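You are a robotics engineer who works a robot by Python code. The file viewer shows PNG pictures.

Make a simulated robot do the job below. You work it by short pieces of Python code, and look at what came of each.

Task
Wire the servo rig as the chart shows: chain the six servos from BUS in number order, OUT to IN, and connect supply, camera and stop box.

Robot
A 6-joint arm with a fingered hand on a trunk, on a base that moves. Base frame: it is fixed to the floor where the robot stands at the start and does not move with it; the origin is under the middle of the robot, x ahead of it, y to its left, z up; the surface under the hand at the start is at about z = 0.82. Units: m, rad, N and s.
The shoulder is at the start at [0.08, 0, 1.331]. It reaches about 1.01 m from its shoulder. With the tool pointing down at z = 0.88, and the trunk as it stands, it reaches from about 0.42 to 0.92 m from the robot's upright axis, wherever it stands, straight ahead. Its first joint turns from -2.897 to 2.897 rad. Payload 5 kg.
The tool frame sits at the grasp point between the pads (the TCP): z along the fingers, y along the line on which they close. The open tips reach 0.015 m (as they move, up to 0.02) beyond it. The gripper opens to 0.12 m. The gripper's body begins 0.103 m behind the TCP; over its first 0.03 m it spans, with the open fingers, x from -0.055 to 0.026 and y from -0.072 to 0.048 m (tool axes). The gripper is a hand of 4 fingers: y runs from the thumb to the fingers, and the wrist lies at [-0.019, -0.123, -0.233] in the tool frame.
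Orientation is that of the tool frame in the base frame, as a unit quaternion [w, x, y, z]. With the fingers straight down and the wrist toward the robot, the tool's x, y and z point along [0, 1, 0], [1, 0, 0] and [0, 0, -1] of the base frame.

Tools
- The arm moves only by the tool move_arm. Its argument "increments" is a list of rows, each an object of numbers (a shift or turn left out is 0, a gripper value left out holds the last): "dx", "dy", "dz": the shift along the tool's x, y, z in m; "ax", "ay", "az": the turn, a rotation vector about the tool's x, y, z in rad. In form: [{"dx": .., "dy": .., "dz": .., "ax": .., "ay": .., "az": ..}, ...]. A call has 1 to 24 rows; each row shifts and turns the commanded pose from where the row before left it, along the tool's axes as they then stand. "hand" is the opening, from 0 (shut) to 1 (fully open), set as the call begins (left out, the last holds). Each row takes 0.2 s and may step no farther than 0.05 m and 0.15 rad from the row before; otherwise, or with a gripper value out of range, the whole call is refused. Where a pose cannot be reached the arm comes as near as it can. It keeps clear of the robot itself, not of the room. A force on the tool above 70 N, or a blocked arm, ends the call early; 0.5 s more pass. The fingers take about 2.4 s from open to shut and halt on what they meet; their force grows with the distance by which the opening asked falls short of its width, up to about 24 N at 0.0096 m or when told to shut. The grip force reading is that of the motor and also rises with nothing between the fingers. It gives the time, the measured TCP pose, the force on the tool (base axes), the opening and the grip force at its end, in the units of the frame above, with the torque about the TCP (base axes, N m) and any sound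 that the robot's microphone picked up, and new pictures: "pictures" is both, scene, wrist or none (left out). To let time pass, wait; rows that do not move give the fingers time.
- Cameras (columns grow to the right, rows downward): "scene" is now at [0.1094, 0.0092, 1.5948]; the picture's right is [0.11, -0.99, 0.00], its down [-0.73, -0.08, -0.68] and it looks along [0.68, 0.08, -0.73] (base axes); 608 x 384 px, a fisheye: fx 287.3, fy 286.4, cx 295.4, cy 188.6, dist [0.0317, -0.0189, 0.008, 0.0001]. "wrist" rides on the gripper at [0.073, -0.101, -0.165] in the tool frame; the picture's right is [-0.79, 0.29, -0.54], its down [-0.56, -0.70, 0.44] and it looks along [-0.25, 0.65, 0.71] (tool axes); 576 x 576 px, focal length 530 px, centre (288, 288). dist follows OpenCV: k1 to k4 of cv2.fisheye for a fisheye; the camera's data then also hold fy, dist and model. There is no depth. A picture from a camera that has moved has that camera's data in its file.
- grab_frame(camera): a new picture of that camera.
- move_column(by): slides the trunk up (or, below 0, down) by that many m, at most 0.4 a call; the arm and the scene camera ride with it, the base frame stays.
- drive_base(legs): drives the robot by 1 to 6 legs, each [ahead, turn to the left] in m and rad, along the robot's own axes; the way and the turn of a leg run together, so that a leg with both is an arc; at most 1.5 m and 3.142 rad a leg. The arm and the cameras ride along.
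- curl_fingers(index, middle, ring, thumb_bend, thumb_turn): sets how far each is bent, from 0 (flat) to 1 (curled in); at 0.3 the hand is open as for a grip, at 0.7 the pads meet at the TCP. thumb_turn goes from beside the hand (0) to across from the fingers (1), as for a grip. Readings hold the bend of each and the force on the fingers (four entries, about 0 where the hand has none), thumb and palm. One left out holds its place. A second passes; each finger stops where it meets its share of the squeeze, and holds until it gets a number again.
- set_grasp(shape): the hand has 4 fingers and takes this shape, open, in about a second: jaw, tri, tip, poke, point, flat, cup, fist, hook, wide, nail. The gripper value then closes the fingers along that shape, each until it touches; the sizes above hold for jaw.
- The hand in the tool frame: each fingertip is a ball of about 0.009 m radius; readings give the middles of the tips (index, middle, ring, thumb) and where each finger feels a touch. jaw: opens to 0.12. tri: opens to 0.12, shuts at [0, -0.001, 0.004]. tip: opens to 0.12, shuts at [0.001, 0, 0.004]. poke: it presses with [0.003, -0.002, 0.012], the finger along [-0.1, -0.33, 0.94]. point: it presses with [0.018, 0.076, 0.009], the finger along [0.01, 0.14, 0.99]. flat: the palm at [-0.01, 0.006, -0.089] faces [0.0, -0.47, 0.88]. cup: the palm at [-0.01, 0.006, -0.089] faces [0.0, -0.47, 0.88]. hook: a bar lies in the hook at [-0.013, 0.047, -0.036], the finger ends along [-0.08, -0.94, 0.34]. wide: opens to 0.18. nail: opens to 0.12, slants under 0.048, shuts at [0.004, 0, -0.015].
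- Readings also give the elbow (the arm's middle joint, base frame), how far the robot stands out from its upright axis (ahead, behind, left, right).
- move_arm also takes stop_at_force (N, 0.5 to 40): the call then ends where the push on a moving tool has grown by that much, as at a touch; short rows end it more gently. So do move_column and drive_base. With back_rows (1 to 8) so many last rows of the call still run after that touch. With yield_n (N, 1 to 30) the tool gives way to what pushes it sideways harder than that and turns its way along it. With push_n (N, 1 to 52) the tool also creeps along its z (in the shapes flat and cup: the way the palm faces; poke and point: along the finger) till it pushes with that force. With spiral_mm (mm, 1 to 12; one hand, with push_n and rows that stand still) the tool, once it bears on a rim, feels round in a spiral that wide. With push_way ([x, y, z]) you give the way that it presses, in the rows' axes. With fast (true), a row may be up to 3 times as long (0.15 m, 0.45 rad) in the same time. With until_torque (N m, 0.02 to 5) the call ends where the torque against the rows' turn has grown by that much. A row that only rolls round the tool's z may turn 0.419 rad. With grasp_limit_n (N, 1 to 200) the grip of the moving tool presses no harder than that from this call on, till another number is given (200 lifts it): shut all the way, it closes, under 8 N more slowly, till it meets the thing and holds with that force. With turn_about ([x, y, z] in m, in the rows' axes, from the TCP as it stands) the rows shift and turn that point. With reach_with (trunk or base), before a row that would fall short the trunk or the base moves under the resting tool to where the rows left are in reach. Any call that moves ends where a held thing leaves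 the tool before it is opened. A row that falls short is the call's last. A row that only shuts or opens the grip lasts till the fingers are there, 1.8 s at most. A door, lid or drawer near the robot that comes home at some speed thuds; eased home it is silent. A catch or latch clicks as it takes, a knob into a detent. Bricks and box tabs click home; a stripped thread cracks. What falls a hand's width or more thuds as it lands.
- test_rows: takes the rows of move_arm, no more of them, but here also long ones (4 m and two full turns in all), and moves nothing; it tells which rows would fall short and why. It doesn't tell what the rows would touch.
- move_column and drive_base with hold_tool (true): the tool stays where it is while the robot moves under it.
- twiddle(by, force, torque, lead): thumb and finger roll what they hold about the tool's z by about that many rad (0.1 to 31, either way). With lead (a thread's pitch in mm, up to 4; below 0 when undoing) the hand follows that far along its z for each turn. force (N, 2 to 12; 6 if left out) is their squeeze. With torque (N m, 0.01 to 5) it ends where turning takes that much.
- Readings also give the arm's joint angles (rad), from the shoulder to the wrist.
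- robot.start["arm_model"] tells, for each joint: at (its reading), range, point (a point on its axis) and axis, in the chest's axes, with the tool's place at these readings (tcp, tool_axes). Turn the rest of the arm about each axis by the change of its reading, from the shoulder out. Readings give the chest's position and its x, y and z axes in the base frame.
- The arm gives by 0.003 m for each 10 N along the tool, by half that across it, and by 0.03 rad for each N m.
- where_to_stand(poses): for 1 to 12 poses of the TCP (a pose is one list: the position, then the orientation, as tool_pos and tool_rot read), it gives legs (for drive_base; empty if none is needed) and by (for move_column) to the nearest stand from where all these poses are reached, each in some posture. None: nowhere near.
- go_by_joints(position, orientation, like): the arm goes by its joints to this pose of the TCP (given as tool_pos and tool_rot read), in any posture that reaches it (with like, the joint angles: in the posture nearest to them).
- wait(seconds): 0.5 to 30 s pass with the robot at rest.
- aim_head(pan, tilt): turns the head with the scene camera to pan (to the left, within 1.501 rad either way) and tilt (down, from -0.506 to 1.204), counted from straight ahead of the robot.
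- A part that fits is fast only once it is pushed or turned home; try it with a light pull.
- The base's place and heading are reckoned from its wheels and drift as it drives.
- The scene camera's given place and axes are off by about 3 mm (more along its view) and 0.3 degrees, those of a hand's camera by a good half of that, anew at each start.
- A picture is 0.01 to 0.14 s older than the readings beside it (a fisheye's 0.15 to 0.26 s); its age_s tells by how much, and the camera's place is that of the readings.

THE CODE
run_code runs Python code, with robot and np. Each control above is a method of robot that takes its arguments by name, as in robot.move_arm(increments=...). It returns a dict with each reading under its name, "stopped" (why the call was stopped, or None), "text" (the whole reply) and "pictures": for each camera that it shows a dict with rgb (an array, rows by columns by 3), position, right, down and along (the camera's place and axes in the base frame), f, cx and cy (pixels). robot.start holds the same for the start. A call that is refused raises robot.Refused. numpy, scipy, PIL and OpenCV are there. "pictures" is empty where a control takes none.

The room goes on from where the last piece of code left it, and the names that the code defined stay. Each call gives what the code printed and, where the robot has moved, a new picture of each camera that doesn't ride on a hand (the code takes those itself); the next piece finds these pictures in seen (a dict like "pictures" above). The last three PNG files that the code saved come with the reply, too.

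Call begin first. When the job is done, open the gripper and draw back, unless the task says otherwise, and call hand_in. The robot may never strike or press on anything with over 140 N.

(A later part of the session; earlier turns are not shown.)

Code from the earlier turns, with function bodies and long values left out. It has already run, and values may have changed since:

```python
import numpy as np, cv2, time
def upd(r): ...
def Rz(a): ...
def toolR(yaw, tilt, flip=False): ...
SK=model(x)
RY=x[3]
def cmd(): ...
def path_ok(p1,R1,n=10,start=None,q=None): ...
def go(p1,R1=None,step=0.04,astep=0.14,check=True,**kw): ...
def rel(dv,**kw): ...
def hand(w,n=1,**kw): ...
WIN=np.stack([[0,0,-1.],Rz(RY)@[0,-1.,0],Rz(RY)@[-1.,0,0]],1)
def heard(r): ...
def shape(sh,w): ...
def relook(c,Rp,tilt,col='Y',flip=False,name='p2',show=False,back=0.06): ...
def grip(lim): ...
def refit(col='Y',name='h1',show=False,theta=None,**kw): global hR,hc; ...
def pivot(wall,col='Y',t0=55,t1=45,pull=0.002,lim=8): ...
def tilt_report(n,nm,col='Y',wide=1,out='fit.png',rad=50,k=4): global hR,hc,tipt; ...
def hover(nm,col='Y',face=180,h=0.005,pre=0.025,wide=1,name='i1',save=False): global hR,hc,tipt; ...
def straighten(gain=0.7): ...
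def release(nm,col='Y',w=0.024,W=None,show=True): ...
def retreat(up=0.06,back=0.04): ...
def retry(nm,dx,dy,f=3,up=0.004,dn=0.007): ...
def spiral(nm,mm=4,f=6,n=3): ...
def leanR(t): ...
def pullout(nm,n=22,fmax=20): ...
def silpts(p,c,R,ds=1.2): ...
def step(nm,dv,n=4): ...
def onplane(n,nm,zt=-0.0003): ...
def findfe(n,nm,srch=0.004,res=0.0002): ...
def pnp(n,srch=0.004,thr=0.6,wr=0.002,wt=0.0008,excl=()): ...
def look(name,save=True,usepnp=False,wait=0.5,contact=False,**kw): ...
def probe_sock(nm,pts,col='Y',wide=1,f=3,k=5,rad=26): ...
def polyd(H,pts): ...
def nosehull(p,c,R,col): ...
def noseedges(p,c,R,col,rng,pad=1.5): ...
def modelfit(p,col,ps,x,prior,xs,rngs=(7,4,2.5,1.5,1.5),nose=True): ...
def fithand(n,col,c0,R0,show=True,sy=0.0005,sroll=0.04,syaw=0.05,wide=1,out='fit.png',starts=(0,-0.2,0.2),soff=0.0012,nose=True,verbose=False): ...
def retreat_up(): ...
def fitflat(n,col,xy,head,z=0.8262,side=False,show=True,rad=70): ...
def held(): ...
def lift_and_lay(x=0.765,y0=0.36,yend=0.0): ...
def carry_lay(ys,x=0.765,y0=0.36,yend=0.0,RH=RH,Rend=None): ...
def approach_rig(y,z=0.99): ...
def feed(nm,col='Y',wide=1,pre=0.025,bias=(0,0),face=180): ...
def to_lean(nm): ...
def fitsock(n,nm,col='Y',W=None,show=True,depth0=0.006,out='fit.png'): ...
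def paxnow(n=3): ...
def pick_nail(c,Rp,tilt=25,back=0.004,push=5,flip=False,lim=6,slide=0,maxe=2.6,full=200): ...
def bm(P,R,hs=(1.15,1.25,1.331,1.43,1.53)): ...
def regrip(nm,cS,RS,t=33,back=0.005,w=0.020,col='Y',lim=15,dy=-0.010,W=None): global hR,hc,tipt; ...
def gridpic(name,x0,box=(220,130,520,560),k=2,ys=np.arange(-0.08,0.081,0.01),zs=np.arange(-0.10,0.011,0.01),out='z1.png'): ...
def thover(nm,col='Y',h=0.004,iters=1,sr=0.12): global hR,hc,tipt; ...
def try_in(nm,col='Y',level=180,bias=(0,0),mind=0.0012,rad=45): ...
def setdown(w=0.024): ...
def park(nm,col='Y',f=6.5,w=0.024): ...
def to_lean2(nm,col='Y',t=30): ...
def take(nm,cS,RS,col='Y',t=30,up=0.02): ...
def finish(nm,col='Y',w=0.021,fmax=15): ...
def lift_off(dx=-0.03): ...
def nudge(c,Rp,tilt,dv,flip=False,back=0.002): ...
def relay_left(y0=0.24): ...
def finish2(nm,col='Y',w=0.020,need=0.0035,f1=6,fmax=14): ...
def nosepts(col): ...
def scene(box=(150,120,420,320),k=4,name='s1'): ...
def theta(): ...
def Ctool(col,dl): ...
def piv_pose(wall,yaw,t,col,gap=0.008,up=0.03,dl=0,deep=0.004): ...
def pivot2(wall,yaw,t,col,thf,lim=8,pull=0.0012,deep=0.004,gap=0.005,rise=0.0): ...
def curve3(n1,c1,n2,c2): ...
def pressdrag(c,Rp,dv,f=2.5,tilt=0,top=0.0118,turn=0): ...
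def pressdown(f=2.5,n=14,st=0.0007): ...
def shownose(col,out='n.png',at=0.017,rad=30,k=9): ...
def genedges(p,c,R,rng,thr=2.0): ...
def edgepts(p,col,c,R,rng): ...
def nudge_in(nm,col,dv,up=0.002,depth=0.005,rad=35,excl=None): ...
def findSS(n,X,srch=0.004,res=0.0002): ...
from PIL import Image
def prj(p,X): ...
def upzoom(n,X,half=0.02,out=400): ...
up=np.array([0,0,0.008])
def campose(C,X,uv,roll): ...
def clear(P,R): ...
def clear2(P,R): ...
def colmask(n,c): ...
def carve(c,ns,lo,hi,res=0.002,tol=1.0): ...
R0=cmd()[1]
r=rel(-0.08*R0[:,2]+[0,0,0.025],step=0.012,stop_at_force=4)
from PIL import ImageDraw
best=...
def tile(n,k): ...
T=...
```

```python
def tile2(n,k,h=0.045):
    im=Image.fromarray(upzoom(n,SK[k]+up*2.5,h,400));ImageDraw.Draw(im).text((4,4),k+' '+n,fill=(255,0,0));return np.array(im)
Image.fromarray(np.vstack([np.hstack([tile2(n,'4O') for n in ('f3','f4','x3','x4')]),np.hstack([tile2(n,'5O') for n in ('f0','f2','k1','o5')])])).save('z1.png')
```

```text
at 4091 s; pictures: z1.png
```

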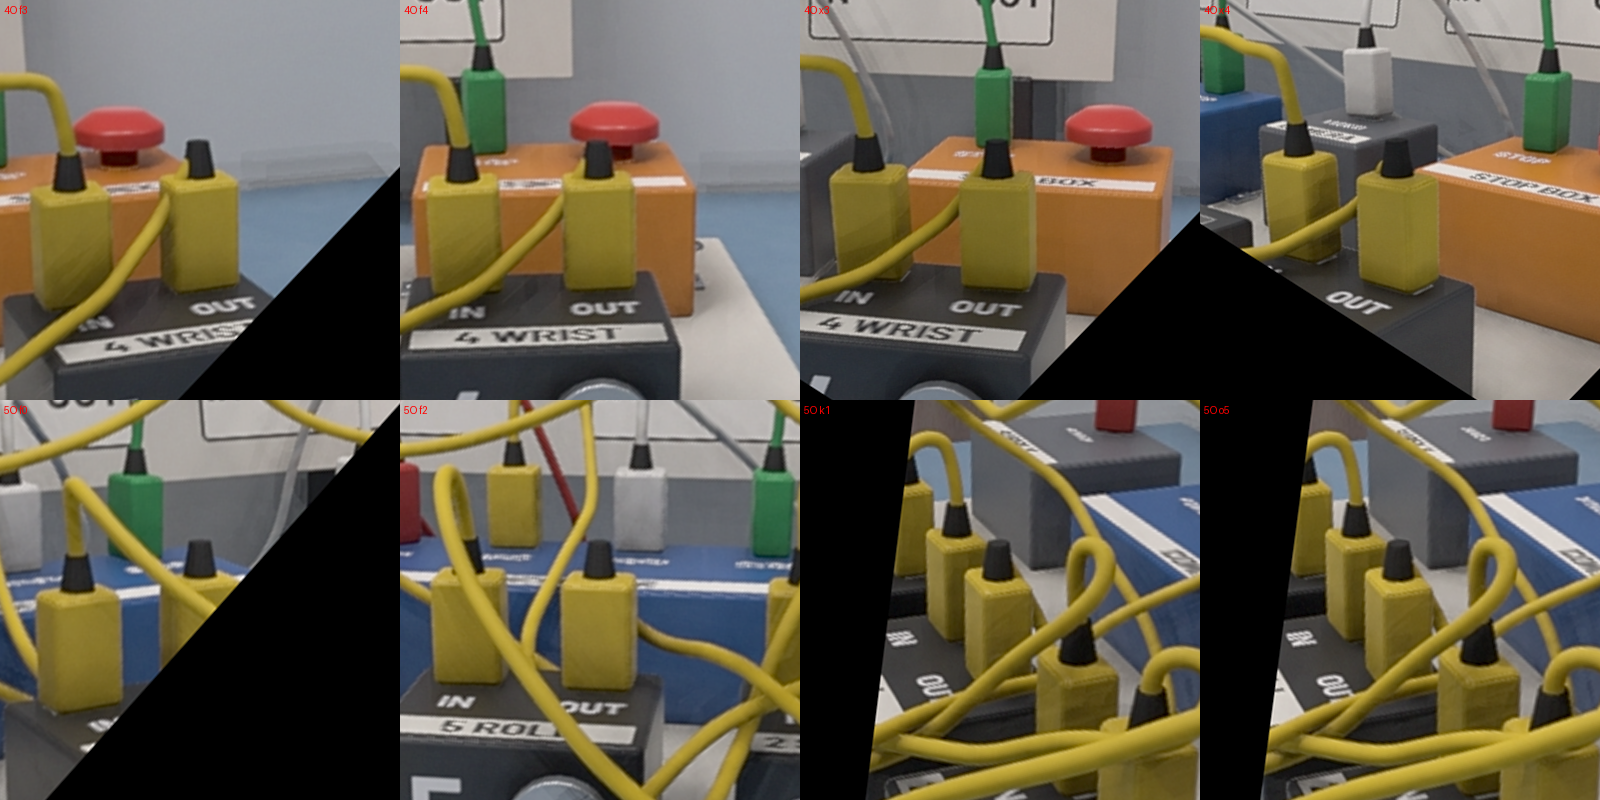

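```python
rel([-0.06,0,0.08],step=0.03)
R=toolR(RY,np.radians(30),True);P=np.array([0.72,-0.05,1.10])
print(path_ok(P,R)[:2]);go(P,R,step=0.03,astep=0.1)
look('end1',usepnp=False)
P=np.array([0.66,-0.25,1.10]);print(path_ok(P,R)[:2]);go(P,R,step=0.03)
r=upd(robot.set_grasp(shape='jaw'));r=hand(0.12,4)
r=upd(robot.wait(seconds=5));print(r['tool_pos'],r['gripper_width'],r['mean force'],heard(r))
scene(box=(200,60,420,250),k=5)
```

```text
(False, np.float64(0.7000000000000001))
Traceback (most recent call last):
  File "code386", line 3, in <module>
    print(path_ok(P,R)[:2]);go(P,R,step=0.03,astep=0.1)
                            ~~^^^^^^^^^^^^^^^^^^^^^^^^^
  File "code18", line 42, in go
    if not ok: raise RuntimeError('path fails at %.2f %s'%(m,q))
               ^^^^^^^^^^^^^^^^^^^^^^^^^^^^^^^^^^^^^^^^^^^^^^^^^
RuntimeError: path fails at 0.70 [ 0.4131  0.4285  0.      2.3807  0.7512 -2.0071 -1.447 ]
at 4093 s; pictures: scene
```

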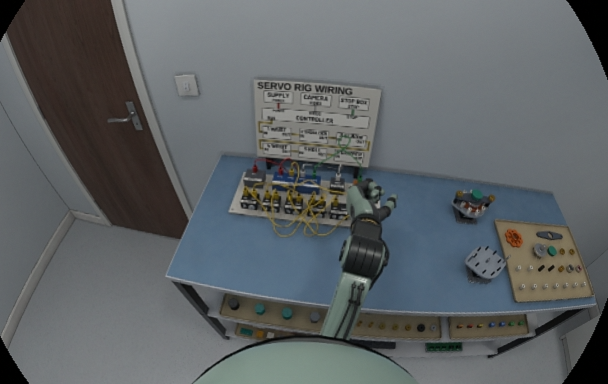

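```python
p0,R=cmd();print(np.round(p0,3))
for P in ([0.66,-0.28,1.10],[0.68,-0.28,1.08],[0.70,-0.30,1.07],[0.72,-0.30,1.06]):
    ok=path_ok(np.array(P),R);print(P,ok[:2])
    if ok[0] and ok[1]>0.08: go(P,R,step=0.03);break
r=upd(robot.set_grasp(shape='jaw'));r=hand(0.12,4)
r=upd(robot.wait(seconds=5));print(r['tool_pos'],r['gripper_width'],r['mean force'],heard(r))
scene(box=(200,60,420,250),k=5)
```

```text
[ 0.778 -0.174  1.058]
[0.66, -0.28, 1.1] (True, np.float64(0.00848074996225412))
[0.68, -0.28, 1.08] (True, np.float64(0.07491770177925927))
[0.7, -0.3, 1.07] (True, np.float64(0.15370044506459735))
[0.7, -0.3009, 1.0702] 0.1134 [0.09, 0.11, -0.02] []
at 4102 s; pictures: scene, s1.png
```

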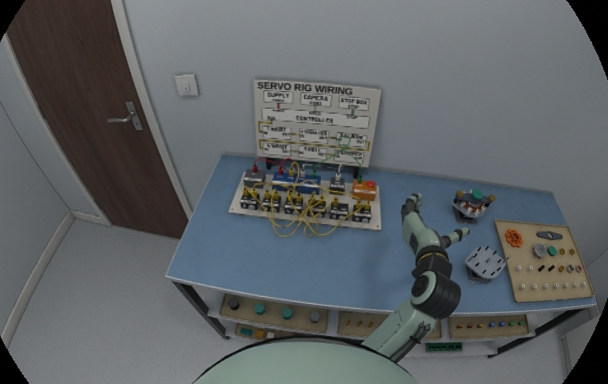

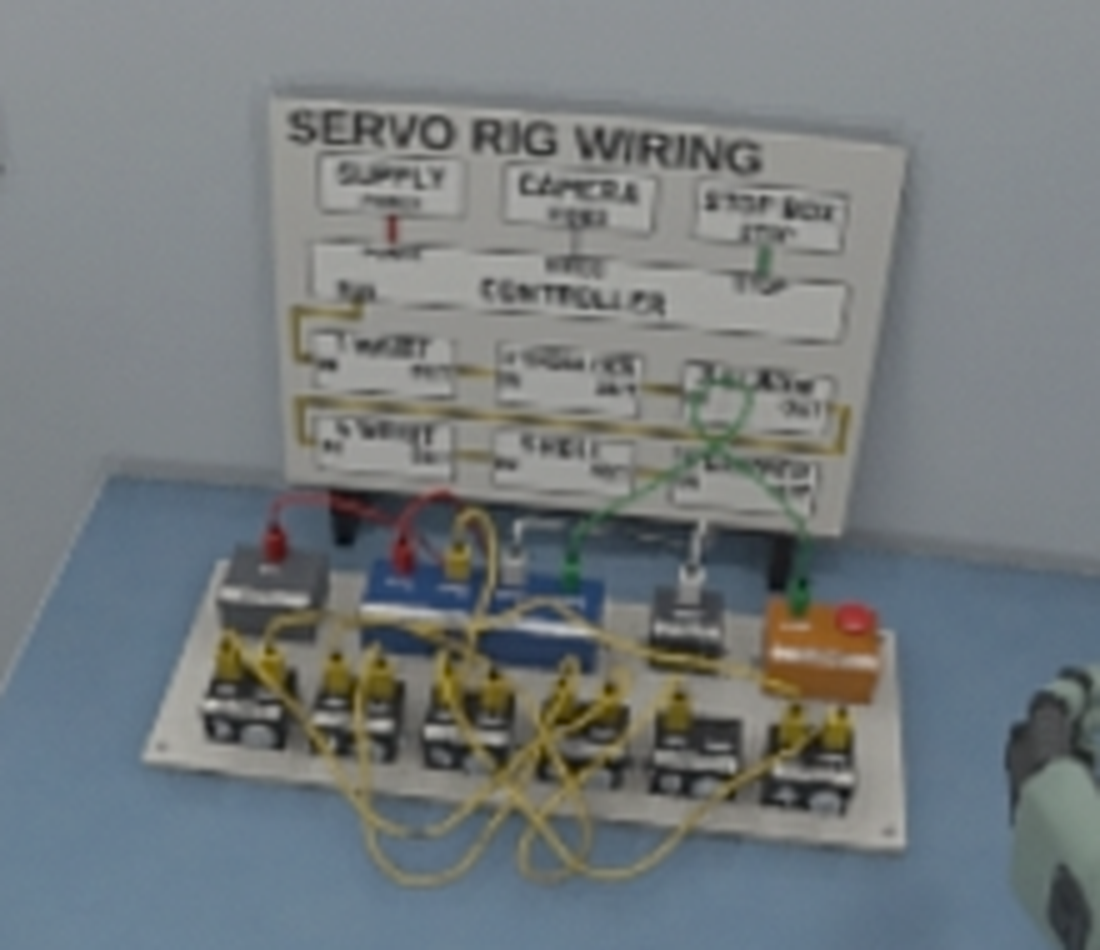

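Request:
hand_in()

```text
Handed in.
```

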